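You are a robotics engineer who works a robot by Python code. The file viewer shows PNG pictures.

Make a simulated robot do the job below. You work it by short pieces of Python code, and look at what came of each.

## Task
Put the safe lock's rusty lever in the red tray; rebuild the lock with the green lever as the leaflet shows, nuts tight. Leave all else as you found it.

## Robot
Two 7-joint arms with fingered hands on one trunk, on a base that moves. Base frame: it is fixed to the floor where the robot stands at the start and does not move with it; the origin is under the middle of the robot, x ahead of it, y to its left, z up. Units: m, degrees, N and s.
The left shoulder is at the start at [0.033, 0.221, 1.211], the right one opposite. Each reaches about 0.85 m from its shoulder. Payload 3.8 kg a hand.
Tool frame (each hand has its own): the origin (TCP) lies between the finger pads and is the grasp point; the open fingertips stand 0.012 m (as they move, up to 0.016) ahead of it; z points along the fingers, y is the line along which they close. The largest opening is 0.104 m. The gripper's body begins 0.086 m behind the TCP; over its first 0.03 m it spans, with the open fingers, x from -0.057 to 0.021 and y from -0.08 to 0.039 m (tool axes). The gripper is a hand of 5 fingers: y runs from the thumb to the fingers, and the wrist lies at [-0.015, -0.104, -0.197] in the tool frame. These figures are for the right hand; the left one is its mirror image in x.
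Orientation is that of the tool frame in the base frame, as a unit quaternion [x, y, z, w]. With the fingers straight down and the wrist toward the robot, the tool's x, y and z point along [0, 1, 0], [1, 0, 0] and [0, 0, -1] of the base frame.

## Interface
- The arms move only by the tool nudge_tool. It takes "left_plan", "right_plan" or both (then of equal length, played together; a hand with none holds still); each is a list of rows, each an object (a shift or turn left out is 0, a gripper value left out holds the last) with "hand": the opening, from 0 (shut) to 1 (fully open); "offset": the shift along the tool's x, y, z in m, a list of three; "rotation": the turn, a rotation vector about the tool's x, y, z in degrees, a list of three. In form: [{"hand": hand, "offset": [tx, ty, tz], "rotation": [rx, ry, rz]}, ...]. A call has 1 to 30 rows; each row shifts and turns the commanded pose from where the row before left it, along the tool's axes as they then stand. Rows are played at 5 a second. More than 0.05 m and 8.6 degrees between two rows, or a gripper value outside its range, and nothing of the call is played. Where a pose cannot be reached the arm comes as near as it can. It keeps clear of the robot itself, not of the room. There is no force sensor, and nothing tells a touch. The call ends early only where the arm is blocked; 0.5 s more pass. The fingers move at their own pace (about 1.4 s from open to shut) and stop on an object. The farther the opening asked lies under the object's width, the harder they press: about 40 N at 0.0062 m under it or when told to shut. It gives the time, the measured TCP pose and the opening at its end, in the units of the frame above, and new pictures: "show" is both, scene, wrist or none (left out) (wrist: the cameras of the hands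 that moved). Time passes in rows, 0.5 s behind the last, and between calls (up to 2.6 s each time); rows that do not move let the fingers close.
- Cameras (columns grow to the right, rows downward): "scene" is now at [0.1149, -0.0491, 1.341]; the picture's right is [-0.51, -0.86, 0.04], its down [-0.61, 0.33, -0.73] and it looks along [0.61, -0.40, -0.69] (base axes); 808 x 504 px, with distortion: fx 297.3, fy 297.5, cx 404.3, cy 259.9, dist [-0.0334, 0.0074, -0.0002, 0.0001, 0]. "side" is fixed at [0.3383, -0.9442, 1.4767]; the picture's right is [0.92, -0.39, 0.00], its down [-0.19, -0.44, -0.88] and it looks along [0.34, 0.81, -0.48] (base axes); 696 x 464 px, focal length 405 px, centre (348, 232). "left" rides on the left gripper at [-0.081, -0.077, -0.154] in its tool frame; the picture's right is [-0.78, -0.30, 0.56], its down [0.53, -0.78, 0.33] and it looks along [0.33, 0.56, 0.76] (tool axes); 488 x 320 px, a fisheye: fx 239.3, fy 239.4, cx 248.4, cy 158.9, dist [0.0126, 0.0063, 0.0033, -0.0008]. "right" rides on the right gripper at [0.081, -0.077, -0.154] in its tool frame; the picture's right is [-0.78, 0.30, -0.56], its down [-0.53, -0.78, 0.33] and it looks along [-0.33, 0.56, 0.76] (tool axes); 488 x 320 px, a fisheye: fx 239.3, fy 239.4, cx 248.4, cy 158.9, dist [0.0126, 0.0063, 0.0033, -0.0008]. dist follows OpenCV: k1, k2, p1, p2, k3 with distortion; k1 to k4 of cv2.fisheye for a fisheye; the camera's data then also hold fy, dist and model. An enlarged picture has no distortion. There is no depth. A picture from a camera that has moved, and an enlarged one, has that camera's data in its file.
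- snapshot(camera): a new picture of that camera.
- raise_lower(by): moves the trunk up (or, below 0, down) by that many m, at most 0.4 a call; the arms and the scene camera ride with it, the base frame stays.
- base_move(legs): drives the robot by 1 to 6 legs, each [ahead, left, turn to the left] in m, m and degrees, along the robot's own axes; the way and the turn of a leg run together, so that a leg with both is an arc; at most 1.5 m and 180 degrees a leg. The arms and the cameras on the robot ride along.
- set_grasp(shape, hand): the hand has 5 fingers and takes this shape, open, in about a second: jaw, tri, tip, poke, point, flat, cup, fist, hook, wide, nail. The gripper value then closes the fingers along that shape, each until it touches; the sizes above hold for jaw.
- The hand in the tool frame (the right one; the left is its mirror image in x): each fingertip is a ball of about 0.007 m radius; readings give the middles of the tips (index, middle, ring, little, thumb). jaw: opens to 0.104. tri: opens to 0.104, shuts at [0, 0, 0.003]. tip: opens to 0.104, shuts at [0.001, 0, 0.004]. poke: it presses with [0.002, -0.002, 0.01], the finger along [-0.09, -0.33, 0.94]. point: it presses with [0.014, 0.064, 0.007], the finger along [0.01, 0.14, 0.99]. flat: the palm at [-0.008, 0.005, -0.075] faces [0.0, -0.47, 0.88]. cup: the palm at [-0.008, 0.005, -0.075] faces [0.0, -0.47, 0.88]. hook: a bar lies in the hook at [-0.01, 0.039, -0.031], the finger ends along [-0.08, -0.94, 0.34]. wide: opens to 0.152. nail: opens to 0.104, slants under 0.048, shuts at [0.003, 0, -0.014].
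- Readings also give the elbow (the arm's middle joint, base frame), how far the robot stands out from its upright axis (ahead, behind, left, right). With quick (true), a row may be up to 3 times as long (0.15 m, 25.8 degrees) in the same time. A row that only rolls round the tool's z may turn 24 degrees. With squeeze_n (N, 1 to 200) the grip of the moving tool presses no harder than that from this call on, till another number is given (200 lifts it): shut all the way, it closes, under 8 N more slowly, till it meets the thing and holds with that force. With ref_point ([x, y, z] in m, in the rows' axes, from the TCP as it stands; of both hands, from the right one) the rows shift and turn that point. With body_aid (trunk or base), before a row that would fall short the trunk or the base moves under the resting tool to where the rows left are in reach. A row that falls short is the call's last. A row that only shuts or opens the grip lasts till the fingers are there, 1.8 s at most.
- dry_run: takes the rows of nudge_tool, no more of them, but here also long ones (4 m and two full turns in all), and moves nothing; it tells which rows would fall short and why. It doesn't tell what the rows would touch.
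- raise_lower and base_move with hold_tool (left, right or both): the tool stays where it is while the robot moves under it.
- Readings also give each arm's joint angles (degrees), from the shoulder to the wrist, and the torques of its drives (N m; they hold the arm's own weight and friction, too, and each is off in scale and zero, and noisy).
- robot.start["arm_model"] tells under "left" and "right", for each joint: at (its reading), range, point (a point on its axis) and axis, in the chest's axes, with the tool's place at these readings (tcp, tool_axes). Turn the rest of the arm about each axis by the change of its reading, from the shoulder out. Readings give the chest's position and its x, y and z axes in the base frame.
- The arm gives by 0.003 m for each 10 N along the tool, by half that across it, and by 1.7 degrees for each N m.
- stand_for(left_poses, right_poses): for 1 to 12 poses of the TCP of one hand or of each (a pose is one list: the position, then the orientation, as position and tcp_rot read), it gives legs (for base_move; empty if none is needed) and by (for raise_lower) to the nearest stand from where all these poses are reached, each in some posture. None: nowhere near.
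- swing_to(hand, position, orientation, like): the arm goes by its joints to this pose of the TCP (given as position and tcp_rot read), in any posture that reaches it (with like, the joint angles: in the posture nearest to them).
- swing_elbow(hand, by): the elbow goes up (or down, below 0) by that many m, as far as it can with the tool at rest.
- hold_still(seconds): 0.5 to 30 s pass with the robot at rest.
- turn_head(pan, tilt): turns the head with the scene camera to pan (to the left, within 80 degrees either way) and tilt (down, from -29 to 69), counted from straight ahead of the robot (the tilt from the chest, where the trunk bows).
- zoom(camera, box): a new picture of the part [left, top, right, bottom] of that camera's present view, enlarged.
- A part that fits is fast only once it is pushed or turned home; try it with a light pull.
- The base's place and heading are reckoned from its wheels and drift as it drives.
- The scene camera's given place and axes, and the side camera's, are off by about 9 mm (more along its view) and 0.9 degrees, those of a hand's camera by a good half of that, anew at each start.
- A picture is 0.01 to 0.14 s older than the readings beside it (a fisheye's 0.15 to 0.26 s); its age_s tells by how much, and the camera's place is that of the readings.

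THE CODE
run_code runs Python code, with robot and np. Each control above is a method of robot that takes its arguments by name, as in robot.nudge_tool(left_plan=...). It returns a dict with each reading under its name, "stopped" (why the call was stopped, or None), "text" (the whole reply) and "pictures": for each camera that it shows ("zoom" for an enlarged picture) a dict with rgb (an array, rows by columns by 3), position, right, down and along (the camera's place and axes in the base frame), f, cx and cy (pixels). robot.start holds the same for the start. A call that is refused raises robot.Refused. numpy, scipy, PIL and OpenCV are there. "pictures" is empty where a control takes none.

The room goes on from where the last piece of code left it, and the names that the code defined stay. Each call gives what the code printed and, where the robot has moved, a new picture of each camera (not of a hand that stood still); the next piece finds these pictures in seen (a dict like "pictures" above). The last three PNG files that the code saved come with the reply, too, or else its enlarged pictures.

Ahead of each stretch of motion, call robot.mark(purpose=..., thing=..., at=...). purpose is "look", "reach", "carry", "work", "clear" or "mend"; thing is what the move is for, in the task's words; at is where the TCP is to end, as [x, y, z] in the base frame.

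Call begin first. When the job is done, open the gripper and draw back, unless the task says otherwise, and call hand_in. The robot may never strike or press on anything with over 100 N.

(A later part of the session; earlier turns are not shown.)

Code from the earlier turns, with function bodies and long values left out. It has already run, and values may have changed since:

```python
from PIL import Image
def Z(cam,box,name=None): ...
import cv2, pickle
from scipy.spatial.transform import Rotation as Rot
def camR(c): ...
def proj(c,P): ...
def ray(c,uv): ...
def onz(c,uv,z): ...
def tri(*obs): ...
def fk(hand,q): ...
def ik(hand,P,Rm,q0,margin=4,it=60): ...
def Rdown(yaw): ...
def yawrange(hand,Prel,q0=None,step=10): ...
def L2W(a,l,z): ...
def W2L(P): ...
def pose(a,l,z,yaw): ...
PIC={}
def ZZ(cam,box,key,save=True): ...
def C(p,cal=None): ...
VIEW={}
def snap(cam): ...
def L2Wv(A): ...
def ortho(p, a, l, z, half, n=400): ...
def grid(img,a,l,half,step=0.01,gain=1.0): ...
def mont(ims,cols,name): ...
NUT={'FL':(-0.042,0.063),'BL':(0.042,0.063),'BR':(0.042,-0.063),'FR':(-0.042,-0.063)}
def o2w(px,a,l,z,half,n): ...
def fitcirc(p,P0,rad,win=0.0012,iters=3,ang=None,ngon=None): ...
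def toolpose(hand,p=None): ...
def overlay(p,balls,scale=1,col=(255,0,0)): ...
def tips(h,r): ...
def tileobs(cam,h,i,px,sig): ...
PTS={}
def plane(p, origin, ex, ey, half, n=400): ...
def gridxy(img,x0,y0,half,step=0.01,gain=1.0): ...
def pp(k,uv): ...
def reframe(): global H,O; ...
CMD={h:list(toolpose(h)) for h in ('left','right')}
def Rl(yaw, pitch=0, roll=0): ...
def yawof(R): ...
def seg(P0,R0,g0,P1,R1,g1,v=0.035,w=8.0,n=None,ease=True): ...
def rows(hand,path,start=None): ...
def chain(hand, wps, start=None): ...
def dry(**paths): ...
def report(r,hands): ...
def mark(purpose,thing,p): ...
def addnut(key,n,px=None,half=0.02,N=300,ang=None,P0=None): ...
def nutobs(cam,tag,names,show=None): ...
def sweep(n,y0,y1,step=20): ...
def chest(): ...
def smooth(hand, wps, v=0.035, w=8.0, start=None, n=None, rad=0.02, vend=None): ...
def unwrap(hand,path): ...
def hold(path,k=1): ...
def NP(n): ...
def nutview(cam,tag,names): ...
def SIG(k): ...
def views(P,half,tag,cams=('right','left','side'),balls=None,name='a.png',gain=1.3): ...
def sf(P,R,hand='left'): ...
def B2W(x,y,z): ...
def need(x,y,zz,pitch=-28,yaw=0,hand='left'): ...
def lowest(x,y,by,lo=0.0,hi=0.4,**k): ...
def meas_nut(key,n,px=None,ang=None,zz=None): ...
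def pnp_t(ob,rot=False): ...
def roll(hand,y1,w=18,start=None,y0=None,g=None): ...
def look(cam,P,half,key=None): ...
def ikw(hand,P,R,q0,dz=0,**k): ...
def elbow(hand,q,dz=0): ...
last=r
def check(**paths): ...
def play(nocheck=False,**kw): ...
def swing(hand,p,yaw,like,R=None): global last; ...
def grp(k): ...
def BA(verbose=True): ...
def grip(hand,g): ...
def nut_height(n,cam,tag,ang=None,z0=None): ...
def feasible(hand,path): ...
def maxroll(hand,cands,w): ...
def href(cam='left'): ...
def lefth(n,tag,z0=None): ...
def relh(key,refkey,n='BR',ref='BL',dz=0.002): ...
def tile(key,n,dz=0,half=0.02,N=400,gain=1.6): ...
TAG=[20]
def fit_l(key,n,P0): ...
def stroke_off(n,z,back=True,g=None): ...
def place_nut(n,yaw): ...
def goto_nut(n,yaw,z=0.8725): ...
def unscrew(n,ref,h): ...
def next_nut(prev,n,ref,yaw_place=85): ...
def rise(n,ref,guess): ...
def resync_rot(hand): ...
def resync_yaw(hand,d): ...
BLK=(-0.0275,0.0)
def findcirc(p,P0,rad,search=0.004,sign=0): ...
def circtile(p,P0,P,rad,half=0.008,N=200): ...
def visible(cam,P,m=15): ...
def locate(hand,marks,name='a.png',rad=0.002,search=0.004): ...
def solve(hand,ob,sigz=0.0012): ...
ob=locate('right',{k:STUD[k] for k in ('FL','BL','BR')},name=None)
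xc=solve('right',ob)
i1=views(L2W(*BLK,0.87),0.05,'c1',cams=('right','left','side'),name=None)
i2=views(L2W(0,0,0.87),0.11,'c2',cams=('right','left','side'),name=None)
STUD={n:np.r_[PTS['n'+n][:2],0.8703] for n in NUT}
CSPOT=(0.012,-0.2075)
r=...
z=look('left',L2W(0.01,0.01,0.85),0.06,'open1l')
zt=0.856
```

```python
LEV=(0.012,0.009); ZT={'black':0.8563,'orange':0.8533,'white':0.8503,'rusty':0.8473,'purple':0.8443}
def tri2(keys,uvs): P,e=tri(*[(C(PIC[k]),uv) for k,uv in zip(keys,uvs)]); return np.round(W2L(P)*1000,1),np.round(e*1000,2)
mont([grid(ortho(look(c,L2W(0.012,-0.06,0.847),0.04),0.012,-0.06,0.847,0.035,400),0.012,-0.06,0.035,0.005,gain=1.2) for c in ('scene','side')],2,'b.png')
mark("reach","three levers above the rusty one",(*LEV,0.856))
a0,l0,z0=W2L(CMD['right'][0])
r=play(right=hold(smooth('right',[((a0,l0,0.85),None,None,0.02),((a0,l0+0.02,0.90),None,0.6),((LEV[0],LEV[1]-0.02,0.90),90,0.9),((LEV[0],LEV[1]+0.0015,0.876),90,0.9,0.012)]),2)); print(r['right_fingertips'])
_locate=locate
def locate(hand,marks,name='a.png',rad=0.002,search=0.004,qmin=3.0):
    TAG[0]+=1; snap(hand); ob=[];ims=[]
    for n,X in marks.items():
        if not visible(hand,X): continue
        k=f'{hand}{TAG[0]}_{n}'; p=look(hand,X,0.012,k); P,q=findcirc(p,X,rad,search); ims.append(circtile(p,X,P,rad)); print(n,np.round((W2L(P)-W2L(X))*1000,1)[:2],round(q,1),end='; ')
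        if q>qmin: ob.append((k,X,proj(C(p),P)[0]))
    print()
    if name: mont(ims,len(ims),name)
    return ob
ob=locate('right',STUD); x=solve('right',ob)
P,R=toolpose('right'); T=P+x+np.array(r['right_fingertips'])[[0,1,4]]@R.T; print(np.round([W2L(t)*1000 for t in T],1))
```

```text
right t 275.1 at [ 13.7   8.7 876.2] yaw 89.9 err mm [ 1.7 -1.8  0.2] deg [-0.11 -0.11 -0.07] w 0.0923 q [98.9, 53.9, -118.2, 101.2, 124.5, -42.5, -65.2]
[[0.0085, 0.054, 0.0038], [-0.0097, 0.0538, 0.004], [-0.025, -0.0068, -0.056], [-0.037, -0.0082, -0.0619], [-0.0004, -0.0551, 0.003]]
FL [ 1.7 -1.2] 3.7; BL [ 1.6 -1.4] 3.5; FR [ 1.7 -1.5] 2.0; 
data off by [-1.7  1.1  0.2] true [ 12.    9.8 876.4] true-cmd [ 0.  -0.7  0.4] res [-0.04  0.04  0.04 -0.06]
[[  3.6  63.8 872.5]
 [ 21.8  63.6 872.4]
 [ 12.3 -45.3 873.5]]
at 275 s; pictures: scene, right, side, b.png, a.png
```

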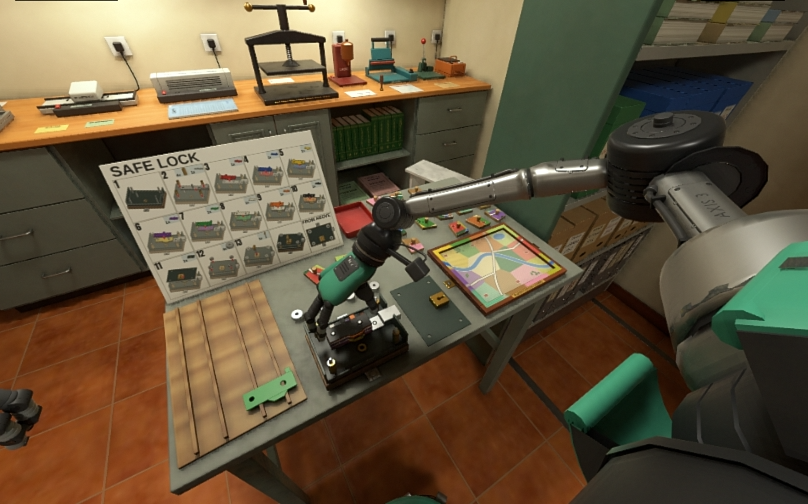

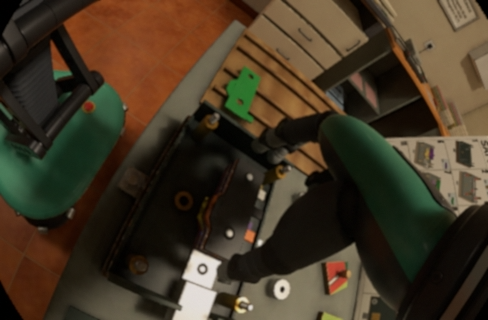

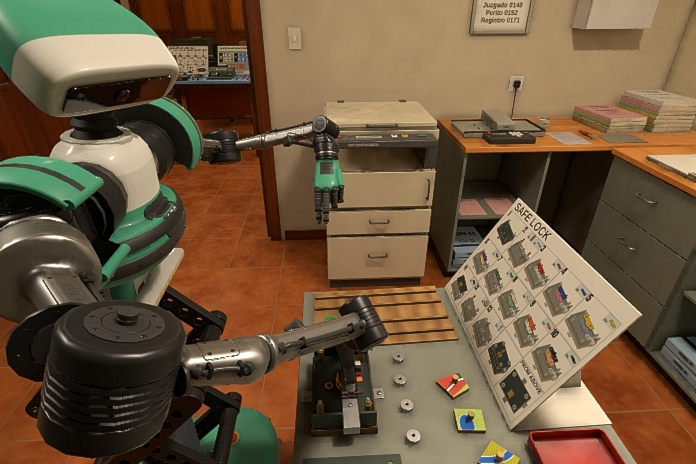

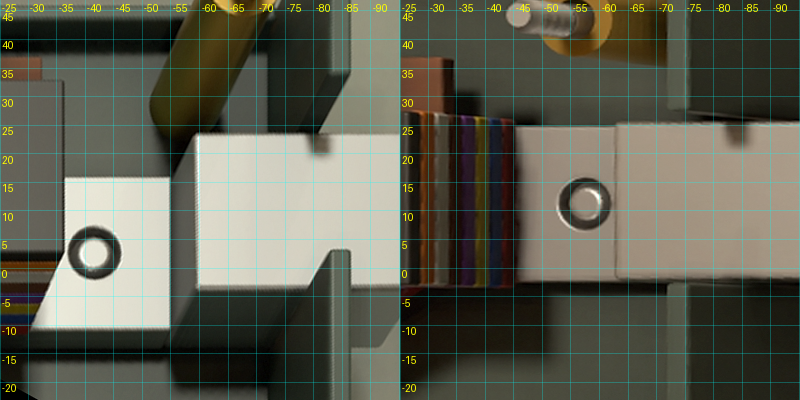

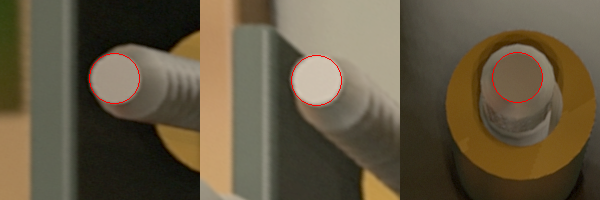

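```python
RL=Rl(90,pitch=0.6)
r=play(right=hold(chain('right',[dict(p=(LEV[0],LEV[1]+0.001,0.8545),R=RL,v=0.008)]),2)); print(r['right_fingertips'])
def where(hand='right',marks=None,name=None,qmin=2.5):
    ob=locate(hand,marks or STUD,name=name,qmin=qmin); x=solve(hand,ob); P,R=toolpose(hand)
    T=P+x+np.array(last[hand+'_fingertips'])[[0,1,4]]@R.T; print('tips',np.round([W2L(t)*1000 for t in T],1).tolist()); return P+x,R,T,x
P,R,T,x=where()
snap('left');snap('scene')
ims=[]
for cam,t in (('left',T[:2].mean(0)),('scene',T[:2].mean(0)),('scene',T[2])):
    z=look(cam,t,0.025); ims.append(cv2.resize((255*(overlay(z,[(q,0.007) for q in T])/255.)**0.65).astype(np.uint8),None,fx=1.0,fy=1.0))
mont(ims,2,'a.png')
```

```text
right t 276.4 at [ 12.3   8.  852.9] yaw 90.0 err mm [ 0.3 -2.  -1.6] deg [0.04 0.19 0.05] w 0.0923 q [94.9, 53.3, -117.2, 98.9, 125.3, -41.4, -68.3]
[[0.0085, 0.054, 0.0038], [-0.0097, 0.0538, 0.004], [-0.025, -0.0068, -0.056], [-0.037, -0.0082, -0.0619], [-0.0004, -0.0551, 0.003]]
FL [-0.3 -2.6] 3.3; BL [-1.6 -2.8] 4.3; FR [-0.  -1.2] 2.1; 
data off by [-0.   0.8  1.9] true [ 12.3   8.8 854.8] true-cmd [ 0.3 -1.2  0.3] res [-0.06  0.06  0.07 -0.08]
tips [[3.7, 62.8, 851.6], [21.9, 62.7, 851.3], [12.7, -46.3, 851.2]]
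at 276 s; pictures: scene, right, side, a.png
```

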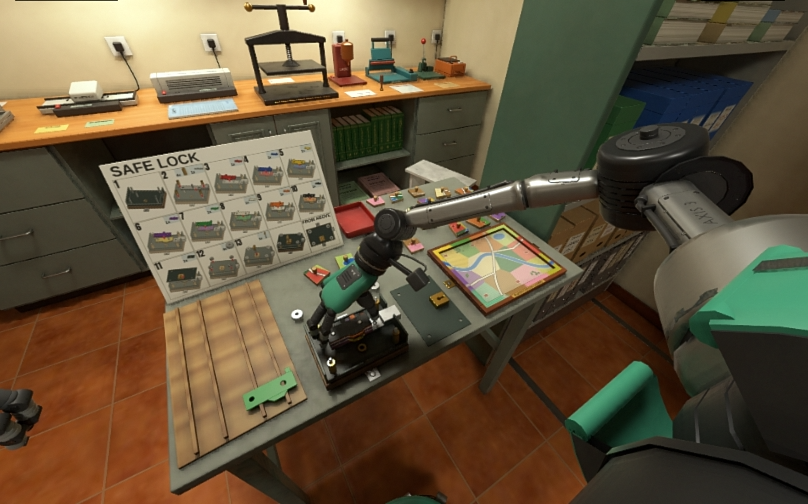

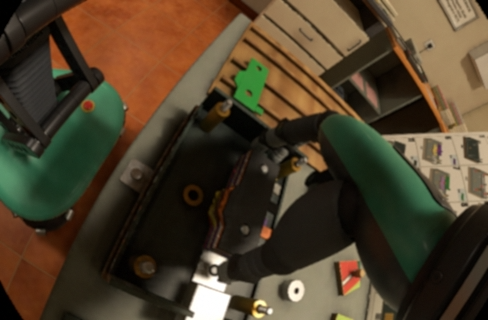

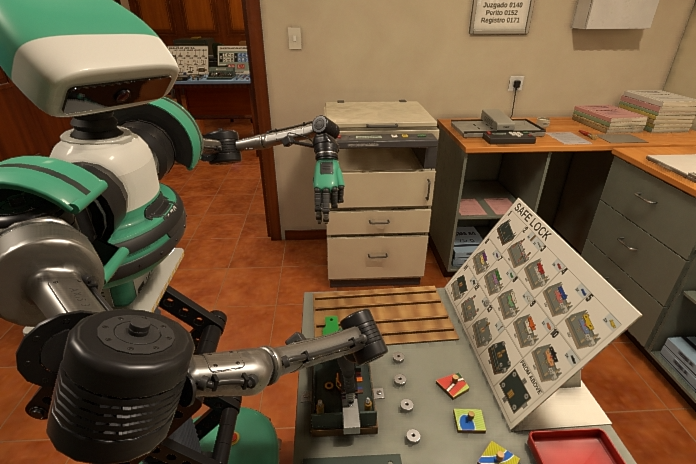

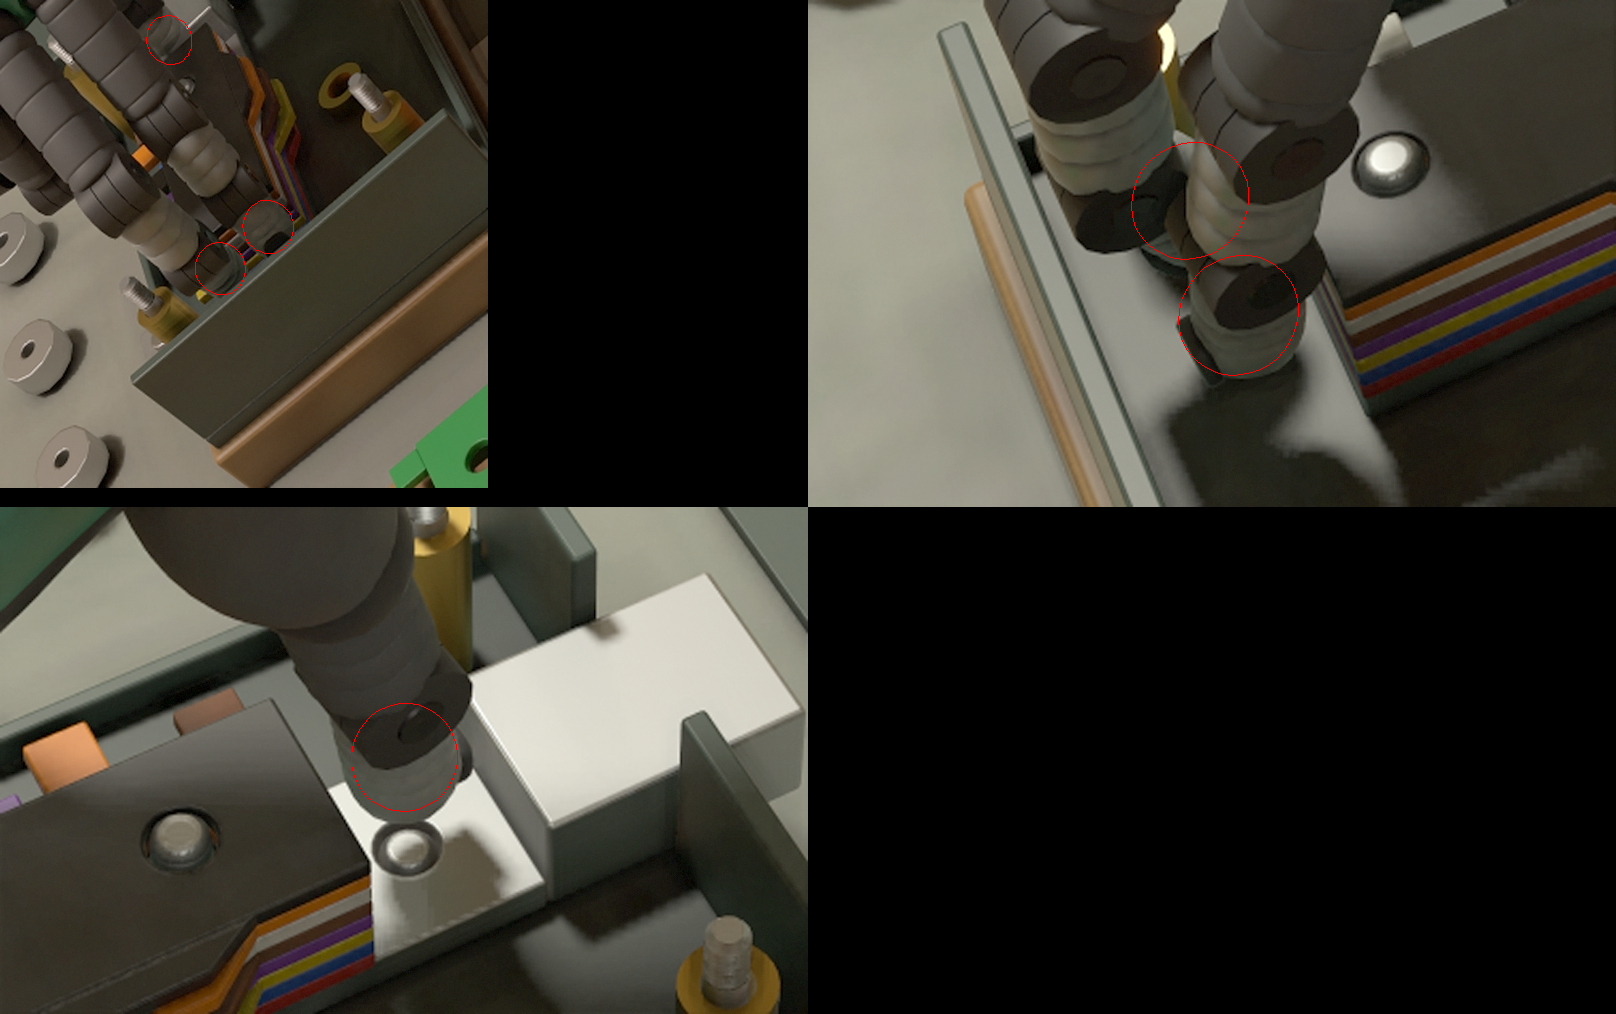

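```python
mark("carry","three levers above the rusty one",(0.04,0.172,0.826))
r=play(right=chain('right',[dict(d=(-0.0003,0.0008,0.0005),n=1),dict(g=0.76,n=1),dict(n=1)]),squeeze_n=8); print(r['right_fingertips'])
P,R,T,x=where(); LEVTRUE=(P,R); VIEW_LEV0=VIEW['right']
r=play(right=hold(chain('right',[dict(d=(0,0,0.004),n=2)]),2)); print(r['right_fingertips'],r['right_joint torques'])
def stackview(tag,z=0.85,name='a.png'):
    snap('scene'); snap('right'); snap('left')
    p=look('scene',L2W(0.012,0.009,z),0.052,f'{tag}_scene'); q=look('right',L2W(0.012,0.009,z),0.05,f'{tag}_right')
    mont([gridxy(plane(p,(-0.003,0.009,z),(0,-1,0),(0,0,1),0.055,1000),-0.009,z,0.055,0.005,gain=1.9)[300:700],gridxy(plane(q,(-0.003,0.009,z),(0,-1,0),(0,0,1),0.055,1000),-0.009,z,0.055,0.005,gain=2.2)[300:700]],1,name)
stackview('s2')
```

```text
right t 277.9 at [ 12.7   8.8 854.8] yaw 90.0 err mm [ 1.  -2.  -0.2] deg [-0.01  0.12 -0.04] w 0.0856 q [95.2, 53.2, -117.2, 99.1, 125.1, -41.3, -67.7]
[[0.0088, 0.0477, 0.0054], [-0.0093, 0.0476, 0.0045], [-0.0247, -0.0064, -0.0611], [-0.0361, -0.0072, -0.0673], [-0.0003, -0.0492, 0.0046]]
FL [ 0.6 -1.7] 3.5; BL [-0.1 -2. ] 3.5; FR [ 0.7 -1.1] 2.1; 
data off by [-0.8  1.   0.9] true [ 12.    9.7 855.7] true-cmd [ 0.3 -1.1  0.7] res [-0.05  0.05  0.06 -0.07]
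tips [[3.2, 57.5, 850.8], [21.3, 57.4, 851.6], [12.2, -39.4, 850.6]]
right t 278.8 at [ 11.8   9.2 856.9] yaw 90.0 err mm [ 0.1 -1.6 -2.1] deg [0.13 0.13 0.01] w 0.0839 q [95.4, 53.6, -117.1, 99.6, 124.9, -41.5, -67.6]
[[0.0071, 0.0486, 0.0045], [-0.0093, 0.0476, 0.0045], [-0.0245, -0.0041, -0.0662], [-0.0373, -0.0059, -0.0699], [0.0006, -0.0481, 0.0039]] [8.96, -1.11, 7.3, 0.5, 0.77, 0.3, 0.11]
at 279 s; pictures: scene, right, side, a.png
```

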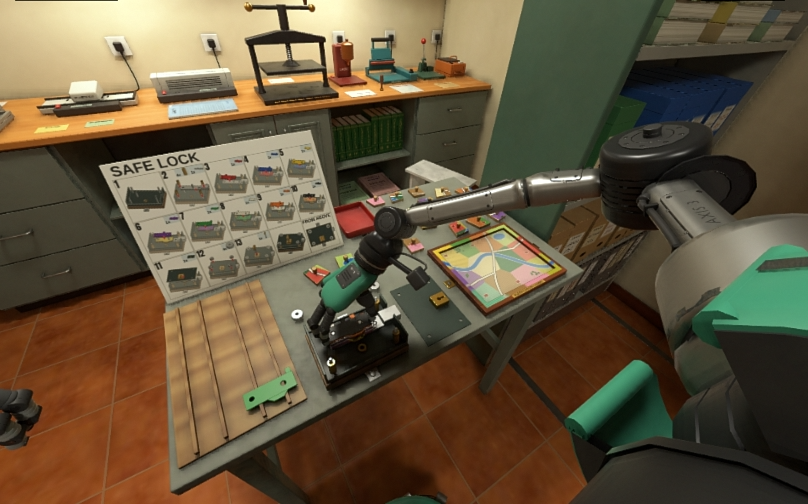

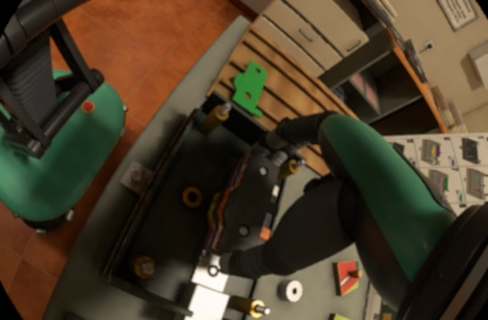

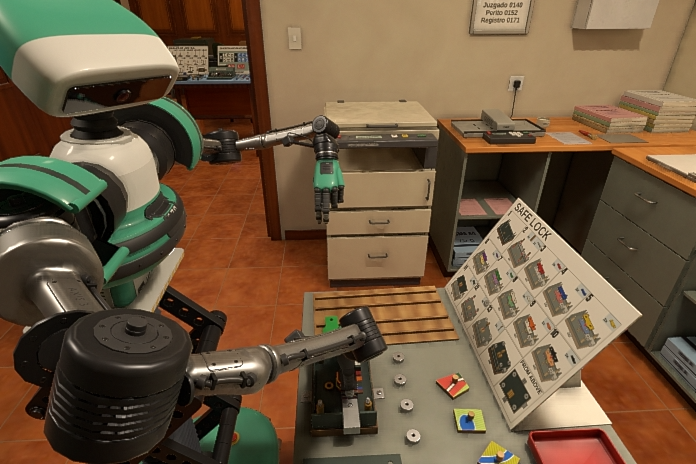

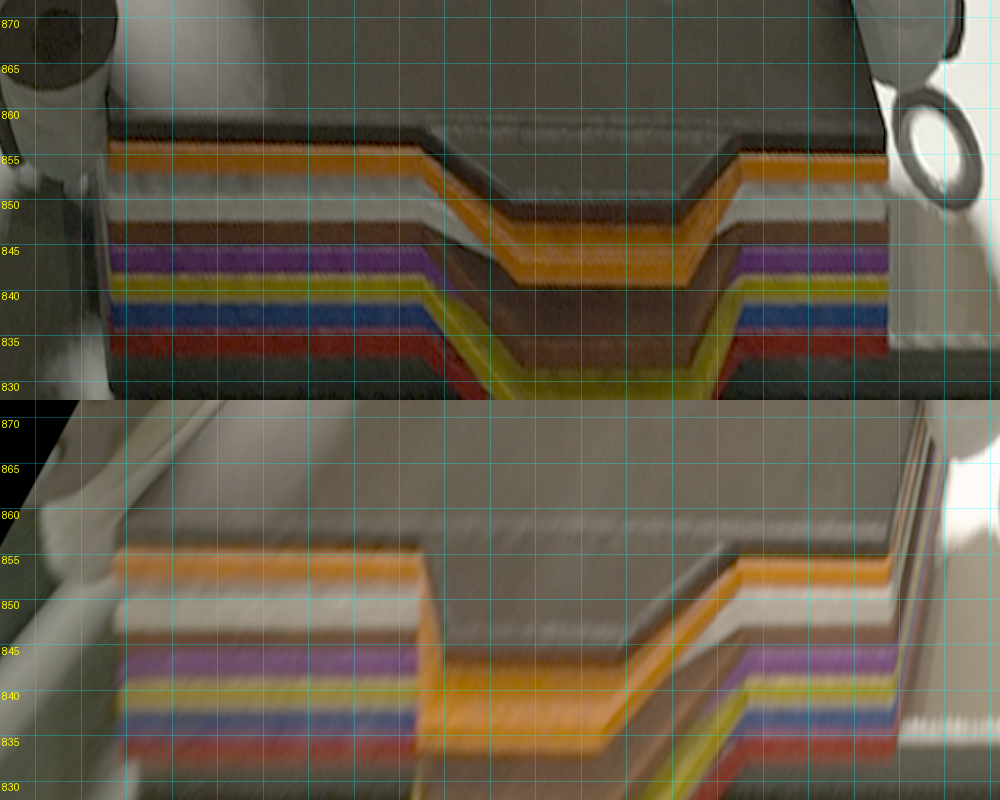

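```python
mark("mend","three levers above the rusty one",(*LEV,0.8527))
r=play(right=chain('right',[dict(d=(0,0,-0.004),n=2),dict(g=0.88,n=1),dict(d=(0,0,-0.0023),n=2),dict(n=1),dict(g=0.76,n=1),dict(n=1)])); print(r['right_fingertips'])
P,R,T,x=where(); LEVTRUE=(P,R); VIEW_LEV0=VIEW['right']; LEVCMD=CMD['right'][0].copy()
mark("carry","three levers above the rusty one",(0.04,0.172,0.826))
r=play(right=hold(chain('right',[dict(d=(0,0,0.005),n=2)]),2)); print(r['right_fingertips'],r['right_joint torques'])
P,R,T,x=where()
stackview('s3')
```

```text
right t 281.9 at [ 11.    8.8 851.7] yaw 90.0 err mm [-0.7 -2.  -1. ] deg [0.02 0.18 0.02] w 0.083 q [94.7, 53.2, -117.1, 99.1, 124.8, -41.1, -67.8]
[[0.009, 0.0471, 0.0037], [-0.0092, 0.0471, 0.0041], [-0.0233, -0.0071, -0.0608], [-0.036, -0.0073, -0.0667], [0.0, -0.0494, 0.0024]]
FL [-0.3 -2.5] 3.2; BL [-1.3 -2.6] 4.1; FR [-0.1 -1.4] 2.1; 
data off by [-0.   1.   1.5] true [ 11.    9.8 853.2] true-cmd [-0.7 -1.   0.5] res [-0.04  0.05  0.05 -0.07]
tips [[2.0, 57.0, 850.0], [20.2, 57.0, 849.6], [11.0, -39.6, 850.3]]
right t 282.9 at [ 12.   10.3 854.8] yaw 90.0 err mm [ 0.3 -0.5 -2.9] deg [0.13 0.1  0.01] w 0.0821 q [95.4, 52.8, -118.0, 98.9, 125.8, -40.8, -68.3]
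[[0.009, 0.0471, 0.0037], [-0.0083, 0.0476, 0.0034], [-0.0249, -0.0045, -0.0662], [-0.0368, -0.0055, -0.0711], [0.0, -0.0494, 0.0024]] [10.1, 0.01, 7.88, 0.11, 0.78, 0.46, 0.16]
FL [ 0.3 -1.3] 3.4; BL [-0.6 -1.5] 3.5; FR [ 0.3 -0.3] 2.1; 
data off by [-0.5  0.2  1.2] true [ 11.5  10.5 856.1] true-cmd [-0.2 -0.3 -1.6] res [-0.08  0.05  0.08 -0.07]
tips [[2.5, 57.7, 852.9], [19.8, 58.2, 853.2], [11.5, -38.9, 853.1]]
at 283 s; pictures: scene, side, a.png
```

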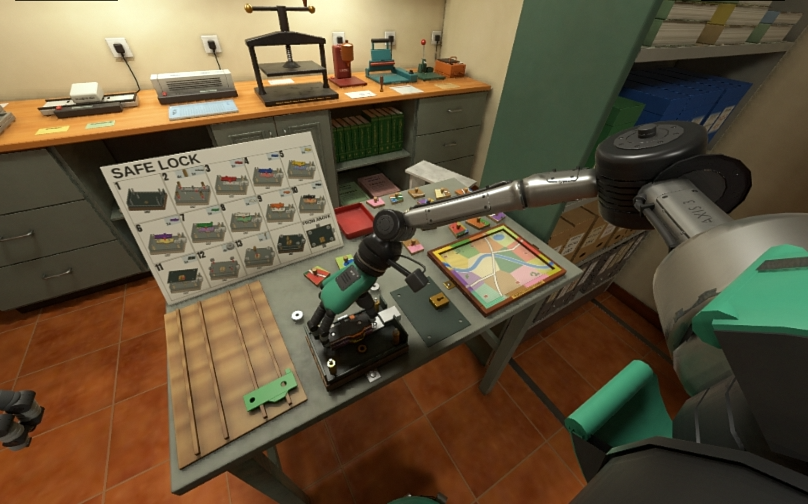

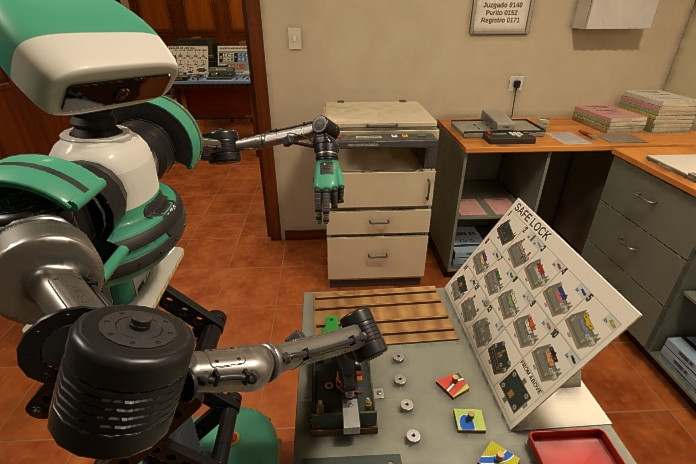

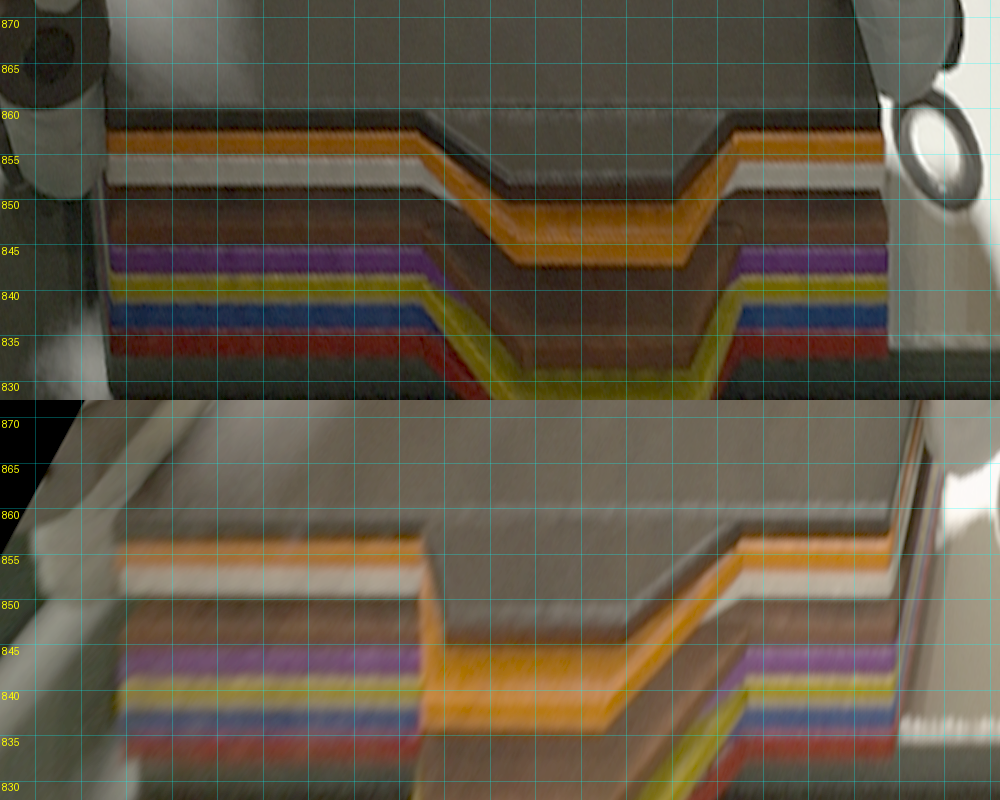

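```python
snap('left');snap('side');snap('scene')
G=(-0.018,0.176,0.8175)
for c in ('scene','side','left'): look(c,L2W(*G),0.06,'green2_'+c)
ims=[]
for nm,X0,rad in (('h1',(-0.0195,0.2025,0.8175),0.0047),('h2',(-0.017,0.1485,0.8175),0.0051)):
    ob=[]
    for c in ('scene','side','left'):
        p=look(c,L2W(*X0),0.015); P,q=findcirc(p,L2W(*X0),rad); ob.append((C(p),proj(C(p),P)[0])); ims.append(circtile(p,L2W(*X0),P,rad,half=0.01)); print(nm,c,np.round(W2L(P)*1000,1),round(q,1))
    P,e=tri(*ob[:2]); print(W2L(P)*1000,e*1000)
mont(ims,3,'a.png')
z=look('scene',L2W(0.04,0.2,0.815),0.1); Image.fromarray(grid(ortho(z,0.04,0.2,0.8145,0.09,600),0.04,0.2,0.09,0.01)).save('b.png')
r=play(right=hold(chain('right',[dict(d=(0,0,0.012),v=0.005),dict(d=(0,0,0.02),v=0.012)]))); print(r['right_fingertips'])
stackview('s4',z=0.865,name='c.png')
```

```text
h1 scene [-17.9 202.3 817.5] 4.7
h1 side [-17.8 201.4 817.5] 2.9
h1 left [-16.7 203.6 817.5] 3.8
[-17.6642 202.3306 816.8317] [0.1814 0.1814]
h2 scene [-15.4 148.4 817.5] 3.7
h2 side [-20.  152.1 817.5] 2.0
h2 left [-14.3 150.3 817.5] 3.1
[-19.3295 147.4637 822.8175] [0.9304 0.9304]
right t 284.4 at [ 12.    7.7 889.6] yaw 90.0 err mm [ 0.3 -3.1 -0.1] deg [ 0.06  0.14 -0.02] w 0.0819 q [99.1, 55.2, -116.7, 102.1, 124.7, -44.1, -64.8]
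[[0.009, 0.0471, 0.0037], [-0.0083, 0.0476, 0.0034], [-0.0249, -0.0045, -0.0662], [-0.0368, -0.0055, -0.0711], [0.0, -0.0494, 0.0024]]
at 284 s; pictures: scene, right, side, a.png, b.png, c.png
```

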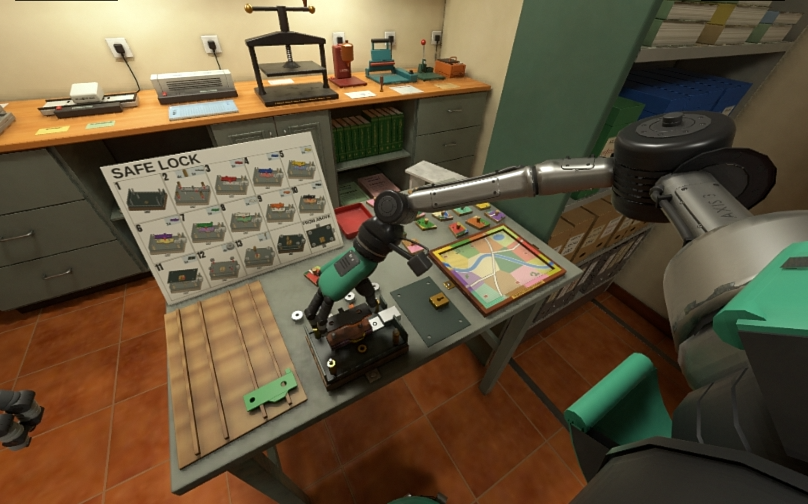

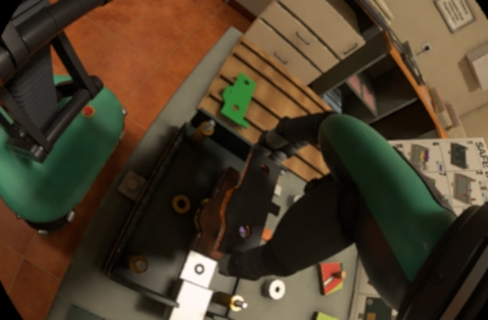

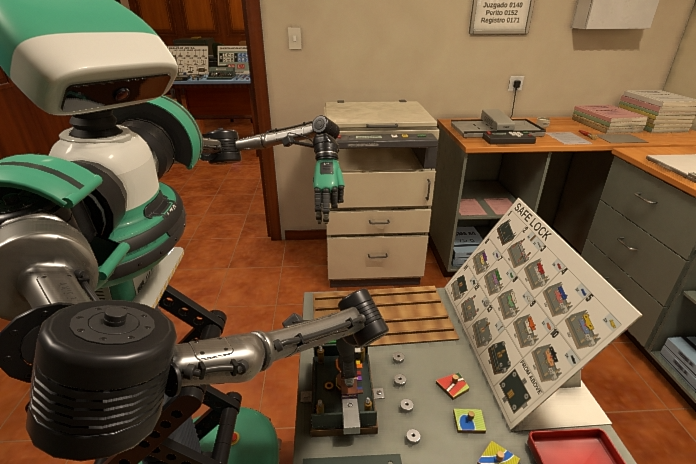

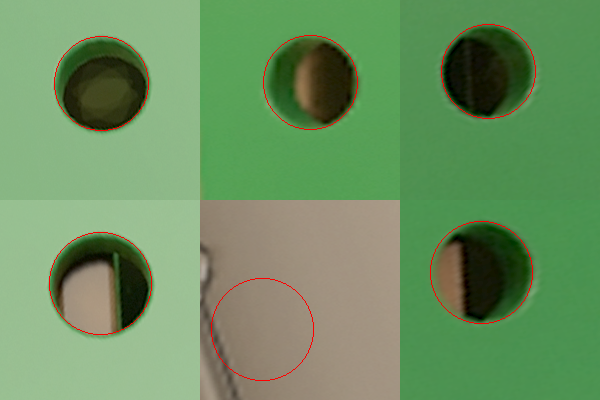

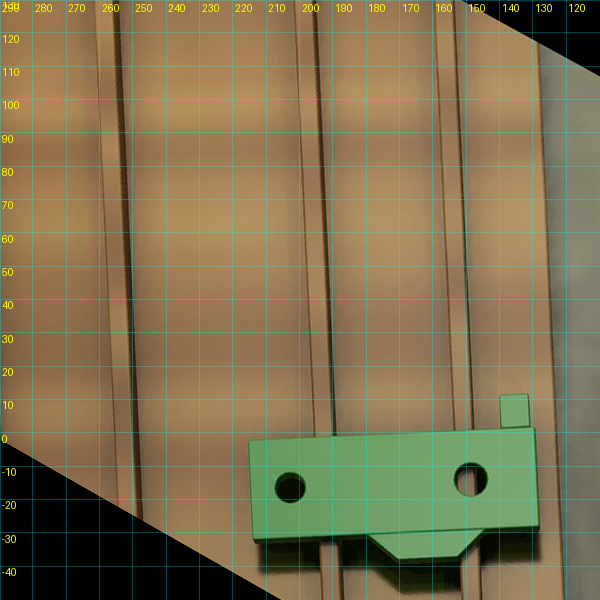

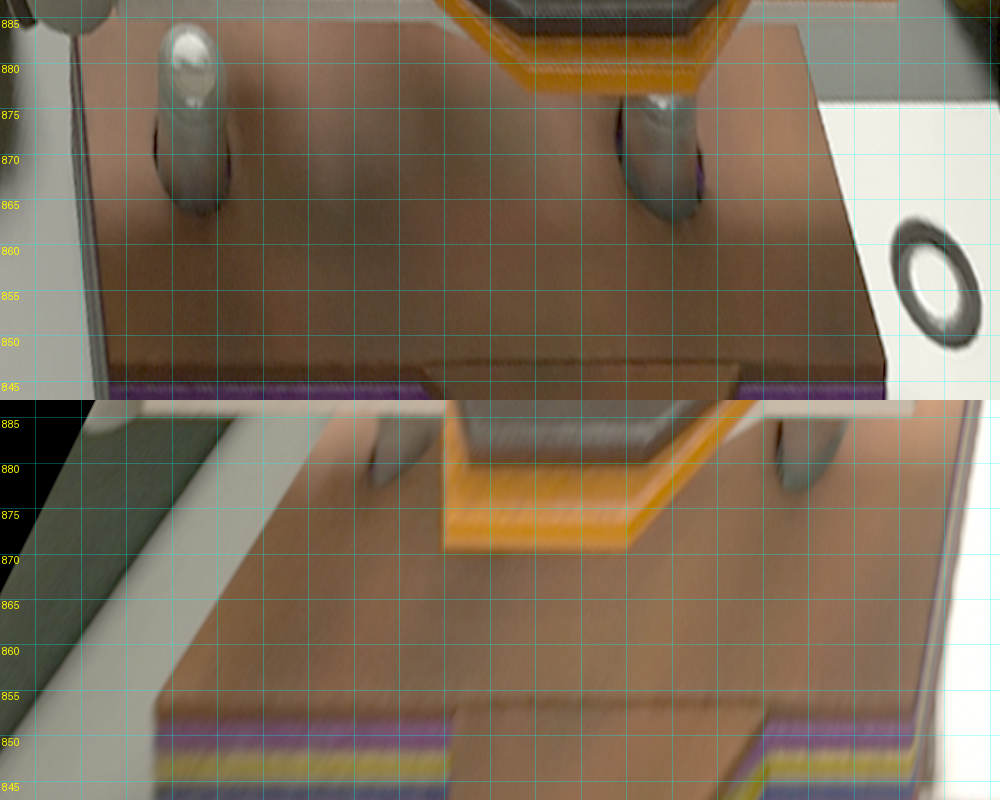

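```python
def pitched(path,pitch): return [(P,R@Rot.from_euler('x',-pitch,degrees=True).as_matrix(),g) for P,R,g in path]
TSPOT=(0.06,0.175)
p=pitched(smooth('right',[((0.02,0.04,0.897),90,None,0.02),((*TSPOT,0.89),90,None,0.025),((*TSPOT,0.83),90,None,0.018),((*TSPOT,0.8192),90,None,0.004)]),0.6)
r=play(right=hold(p)); print(r['right_fingertips'],r['right_joint torques'])
views(L2W(*TSPOT,0.82),0.065,'t1',cams=('right','scene','left'),gain=1.6)
```

```text
right t 288.0 at [ 61.6 172.1 819.8] yaw 89.9 err mm [ 1.6 -2.9  0.6] deg [ 0.07  0.12 -0.06] w 0.0847 q [88.0, 22.0, -114.5, 76.1, 126.8, -35.7, -59.2]
[[0.0077, 0.047, 0.0042], [-0.0088, 0.0469, 0.0037], [-0.0249, -0.0045, -0.0662], [-0.0368, -0.0055, -0.0711], [-0.0012, -0.0503, 0.0041]] [11.44, -1.95, 6.52, 0.01, 0.54, 0.31, 0.16]
at 288 s; pictures: scene, right, side, a.png
```

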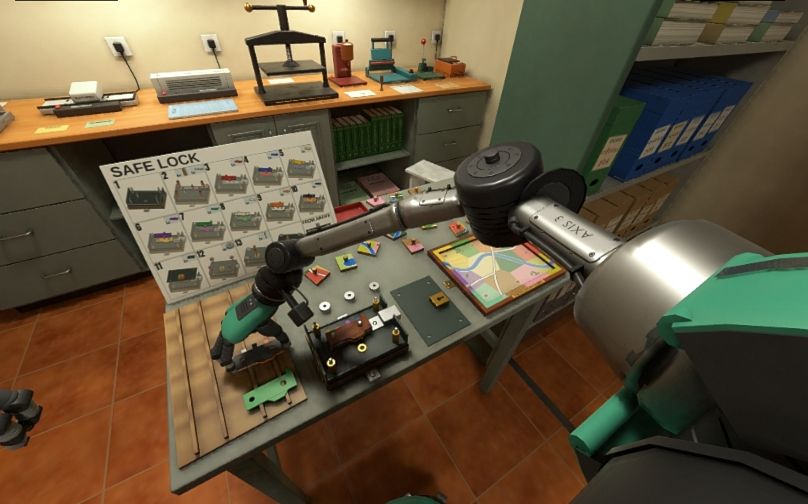

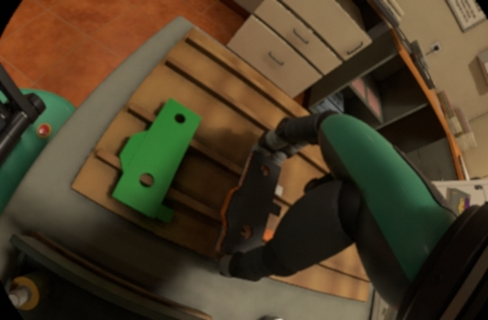

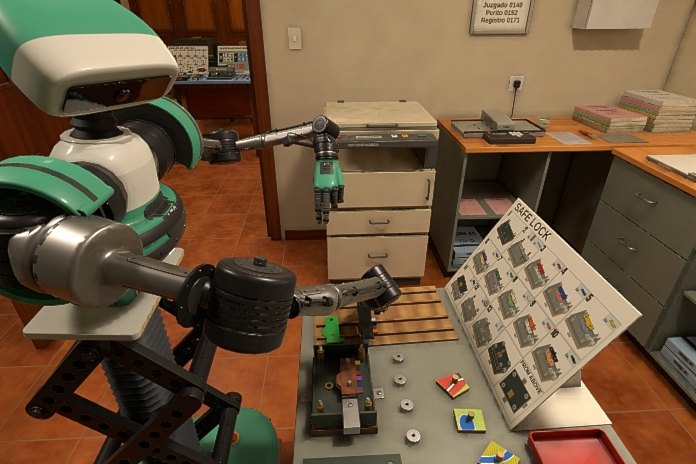

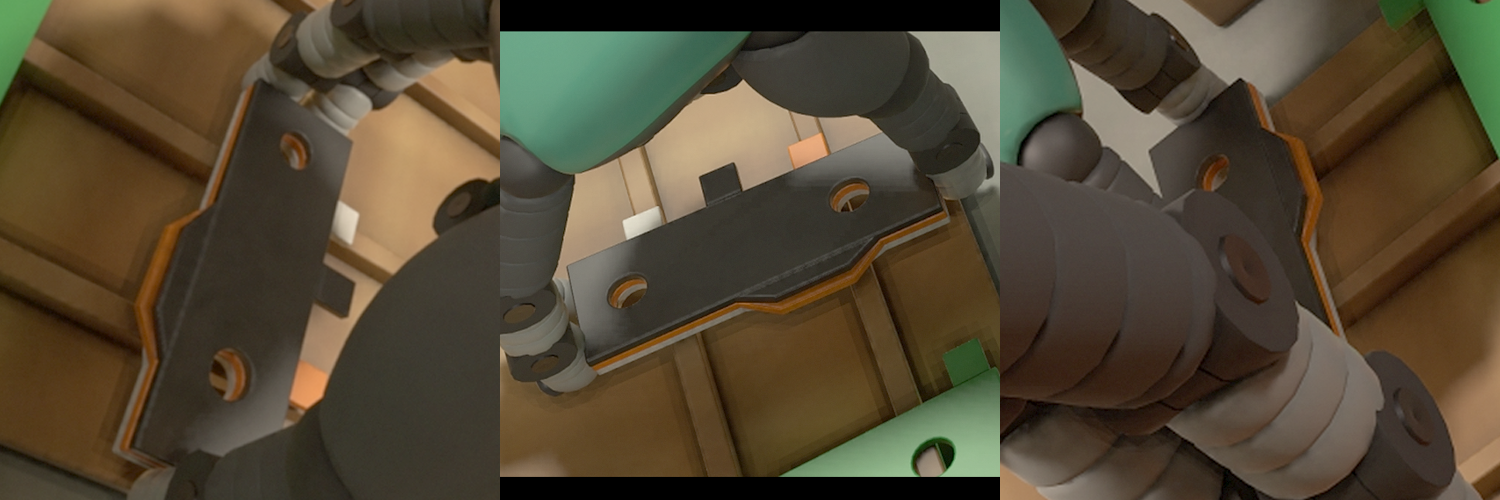

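```python
TRIPCMD=CMD['right'][0].copy()
mark("clear","three levers above the rusty one",(*TSPOT,0.89))
play(quiet=True,right=grip('right',0.9))
mark("reach","rusty lever",(*LEV,0.8497))
p=pitched(smooth('right',[((*TSPOT,0.84),90,None,0.015),((*TSPOT,0.895),90,None),((0.0122,0.0108,0.895),90,0.89),((0.0122,0.0108,0.862),90,None,0.014),((0.0122,0.0108,0.8497),90,None,0.005)]),0.6)
r=play(right=hold(p,2)); P,R,T,x=where()
snap('scene');snap('side');snap('left')
z=look('scene',L2W(0.06,0.175,0.8228),0.06,'trip1'); i1=grid(ortho(z,0.06,0.175,0.8228,0.05,700),0.06,0.175,0.05,0.005,gain=1.6)[130:570]
z=look('left',L2W(0.06,0.175,0.8228),0.06,'trip1l'); i2=grid(ortho(z,0.06,0.175,0.8228,0.05,700),0.06,0.175,0.05,0.005,gain=1.6)[130:570]
mont([i1,i2],2,'a.png')
ims=[]
for c in ('scene','side'):
    try: z=look(c,L2W(0.36,-0.13,0.82),0.14,'tray_'+c); ims.append(grid(ortho(z,0.36,-0.14,0.826,0.12,600),0.36,-0.14,0.12,0.02))
    except Exception as e: print(e)
mont(ims,2,'b.png')
```

```text
right t 292.8 at [ 14.6   7.9 850.3] yaw 89.9 err mm [ 2.4 -2.9  0.6] deg [-0.11 -0.07 -0.07] w 0.0946 q [95.2, 52.7, -118.2, 98.5, 126.0, -40.4, -69.0]
FL [ 1.3 -2.3] 3.3; BL [ 0.5 -2.4] 3.8; FR [ 1.4 -1.4] 2.2; 
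data off by [-1.5  1.2  1.1] true [ 13.1   9.2 851.3] true-cmd [ 0.9 -1.6  1.6] res [-0.06  0.04  0.06 -0.06]
tips [[4.8, 63.0, 848.0], [21.7, 63.2, 848.4], [12.9, -46.5, 847.5]]
at 293 s; pictures: scene, right, side, a.png, b.png
```

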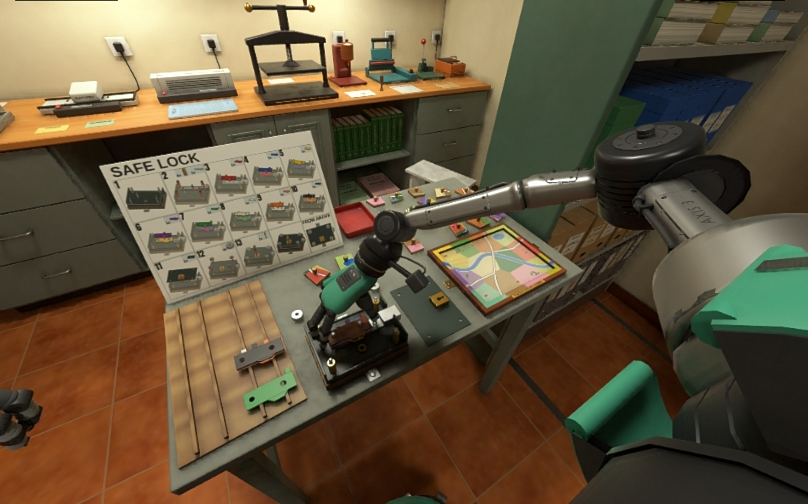

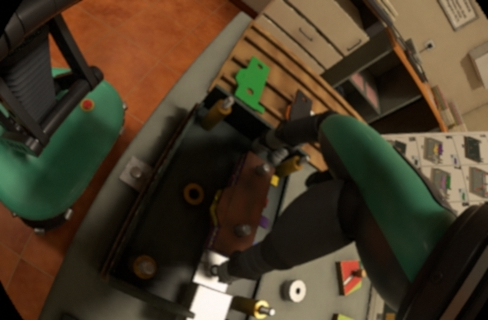

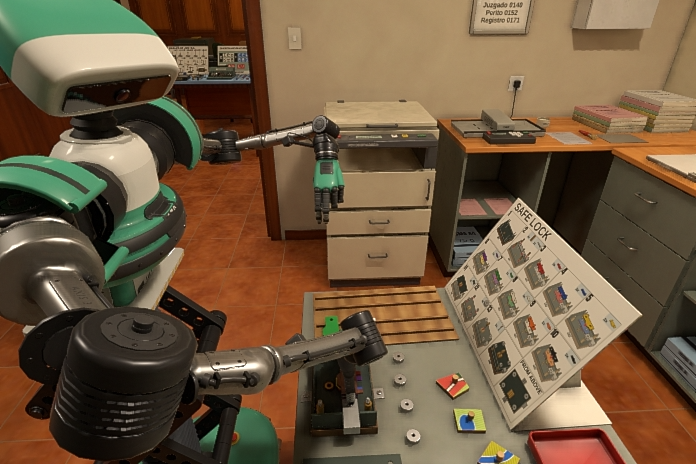

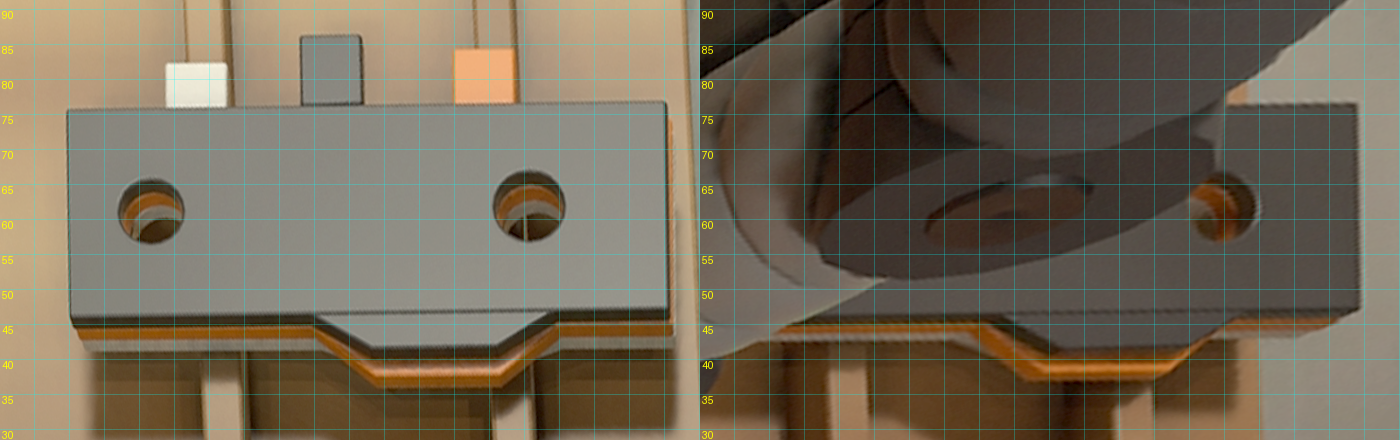

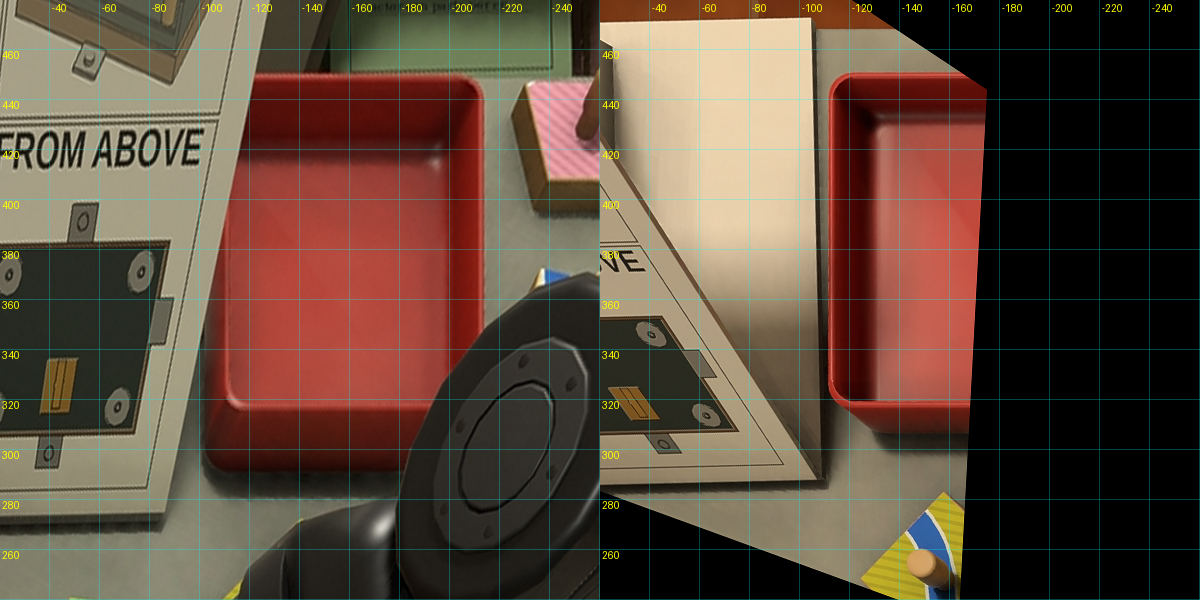

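```python
r=play(right=chain('right',[dict(d=(-0.001,0.0006,-0.0012),n=1),dict(n=1),dict(g=0.76,n=1),dict(n=1)])); P,R,T,x=where()
mark("carry","rusty lever",(0.383,-0.162,0.815))
r=play(right=hold(chain('right',[dict(d=(0,0,0.005),n=2)]),2)); print(r['right_fingertips'])
stackview('s5',z=0.847)
```

```text
right t 294.8 at [ 13.3  10.  848.7] yaw 89.9 err mm [ 2.1 -1.4  0.2] deg [-0.06 -0.05 -0.05] w 0.0843 q [95.0, 52.6, -118.2, 98.5, 125.9, -40.2, -68.9]
FL [ 0.5 -1. ] 3.2; BL [-0.5 -1.2] 3.7; FR [ 1.4 -0.1] 1.9; 
data off by [-0.7 -0.2  1.3] true [ 12.6   9.8 850. ] true-cmd [ 1.4 -1.6  1.5] res [-0.08  0.03  0.08 -0.04]
tips [[3.8, 57.1, 846.2], [21.1, 58.0, 845.8], [13.0, -38.6, 846.6]]
right t 296.1 at [ 13.    9.  853.9] yaw 89.9 err mm [ 1.8 -2.4  0.4] deg [-0.03 -0.05 -0.11] w 0.0842 q [95.7, 53.0, -118.2, 99.2, 125.5, -40.5, -68.1]
[[0.0089, 0.0473, 0.0042], [-0.0084, 0.0482, 0.0046], [-0.0243, -0.0057, -0.0657], [-0.037, -0.0056, -0.0698], [-0.0004, -0.0484, 0.0029]]
at 296 s; pictures: scene, right, side, a.png
```

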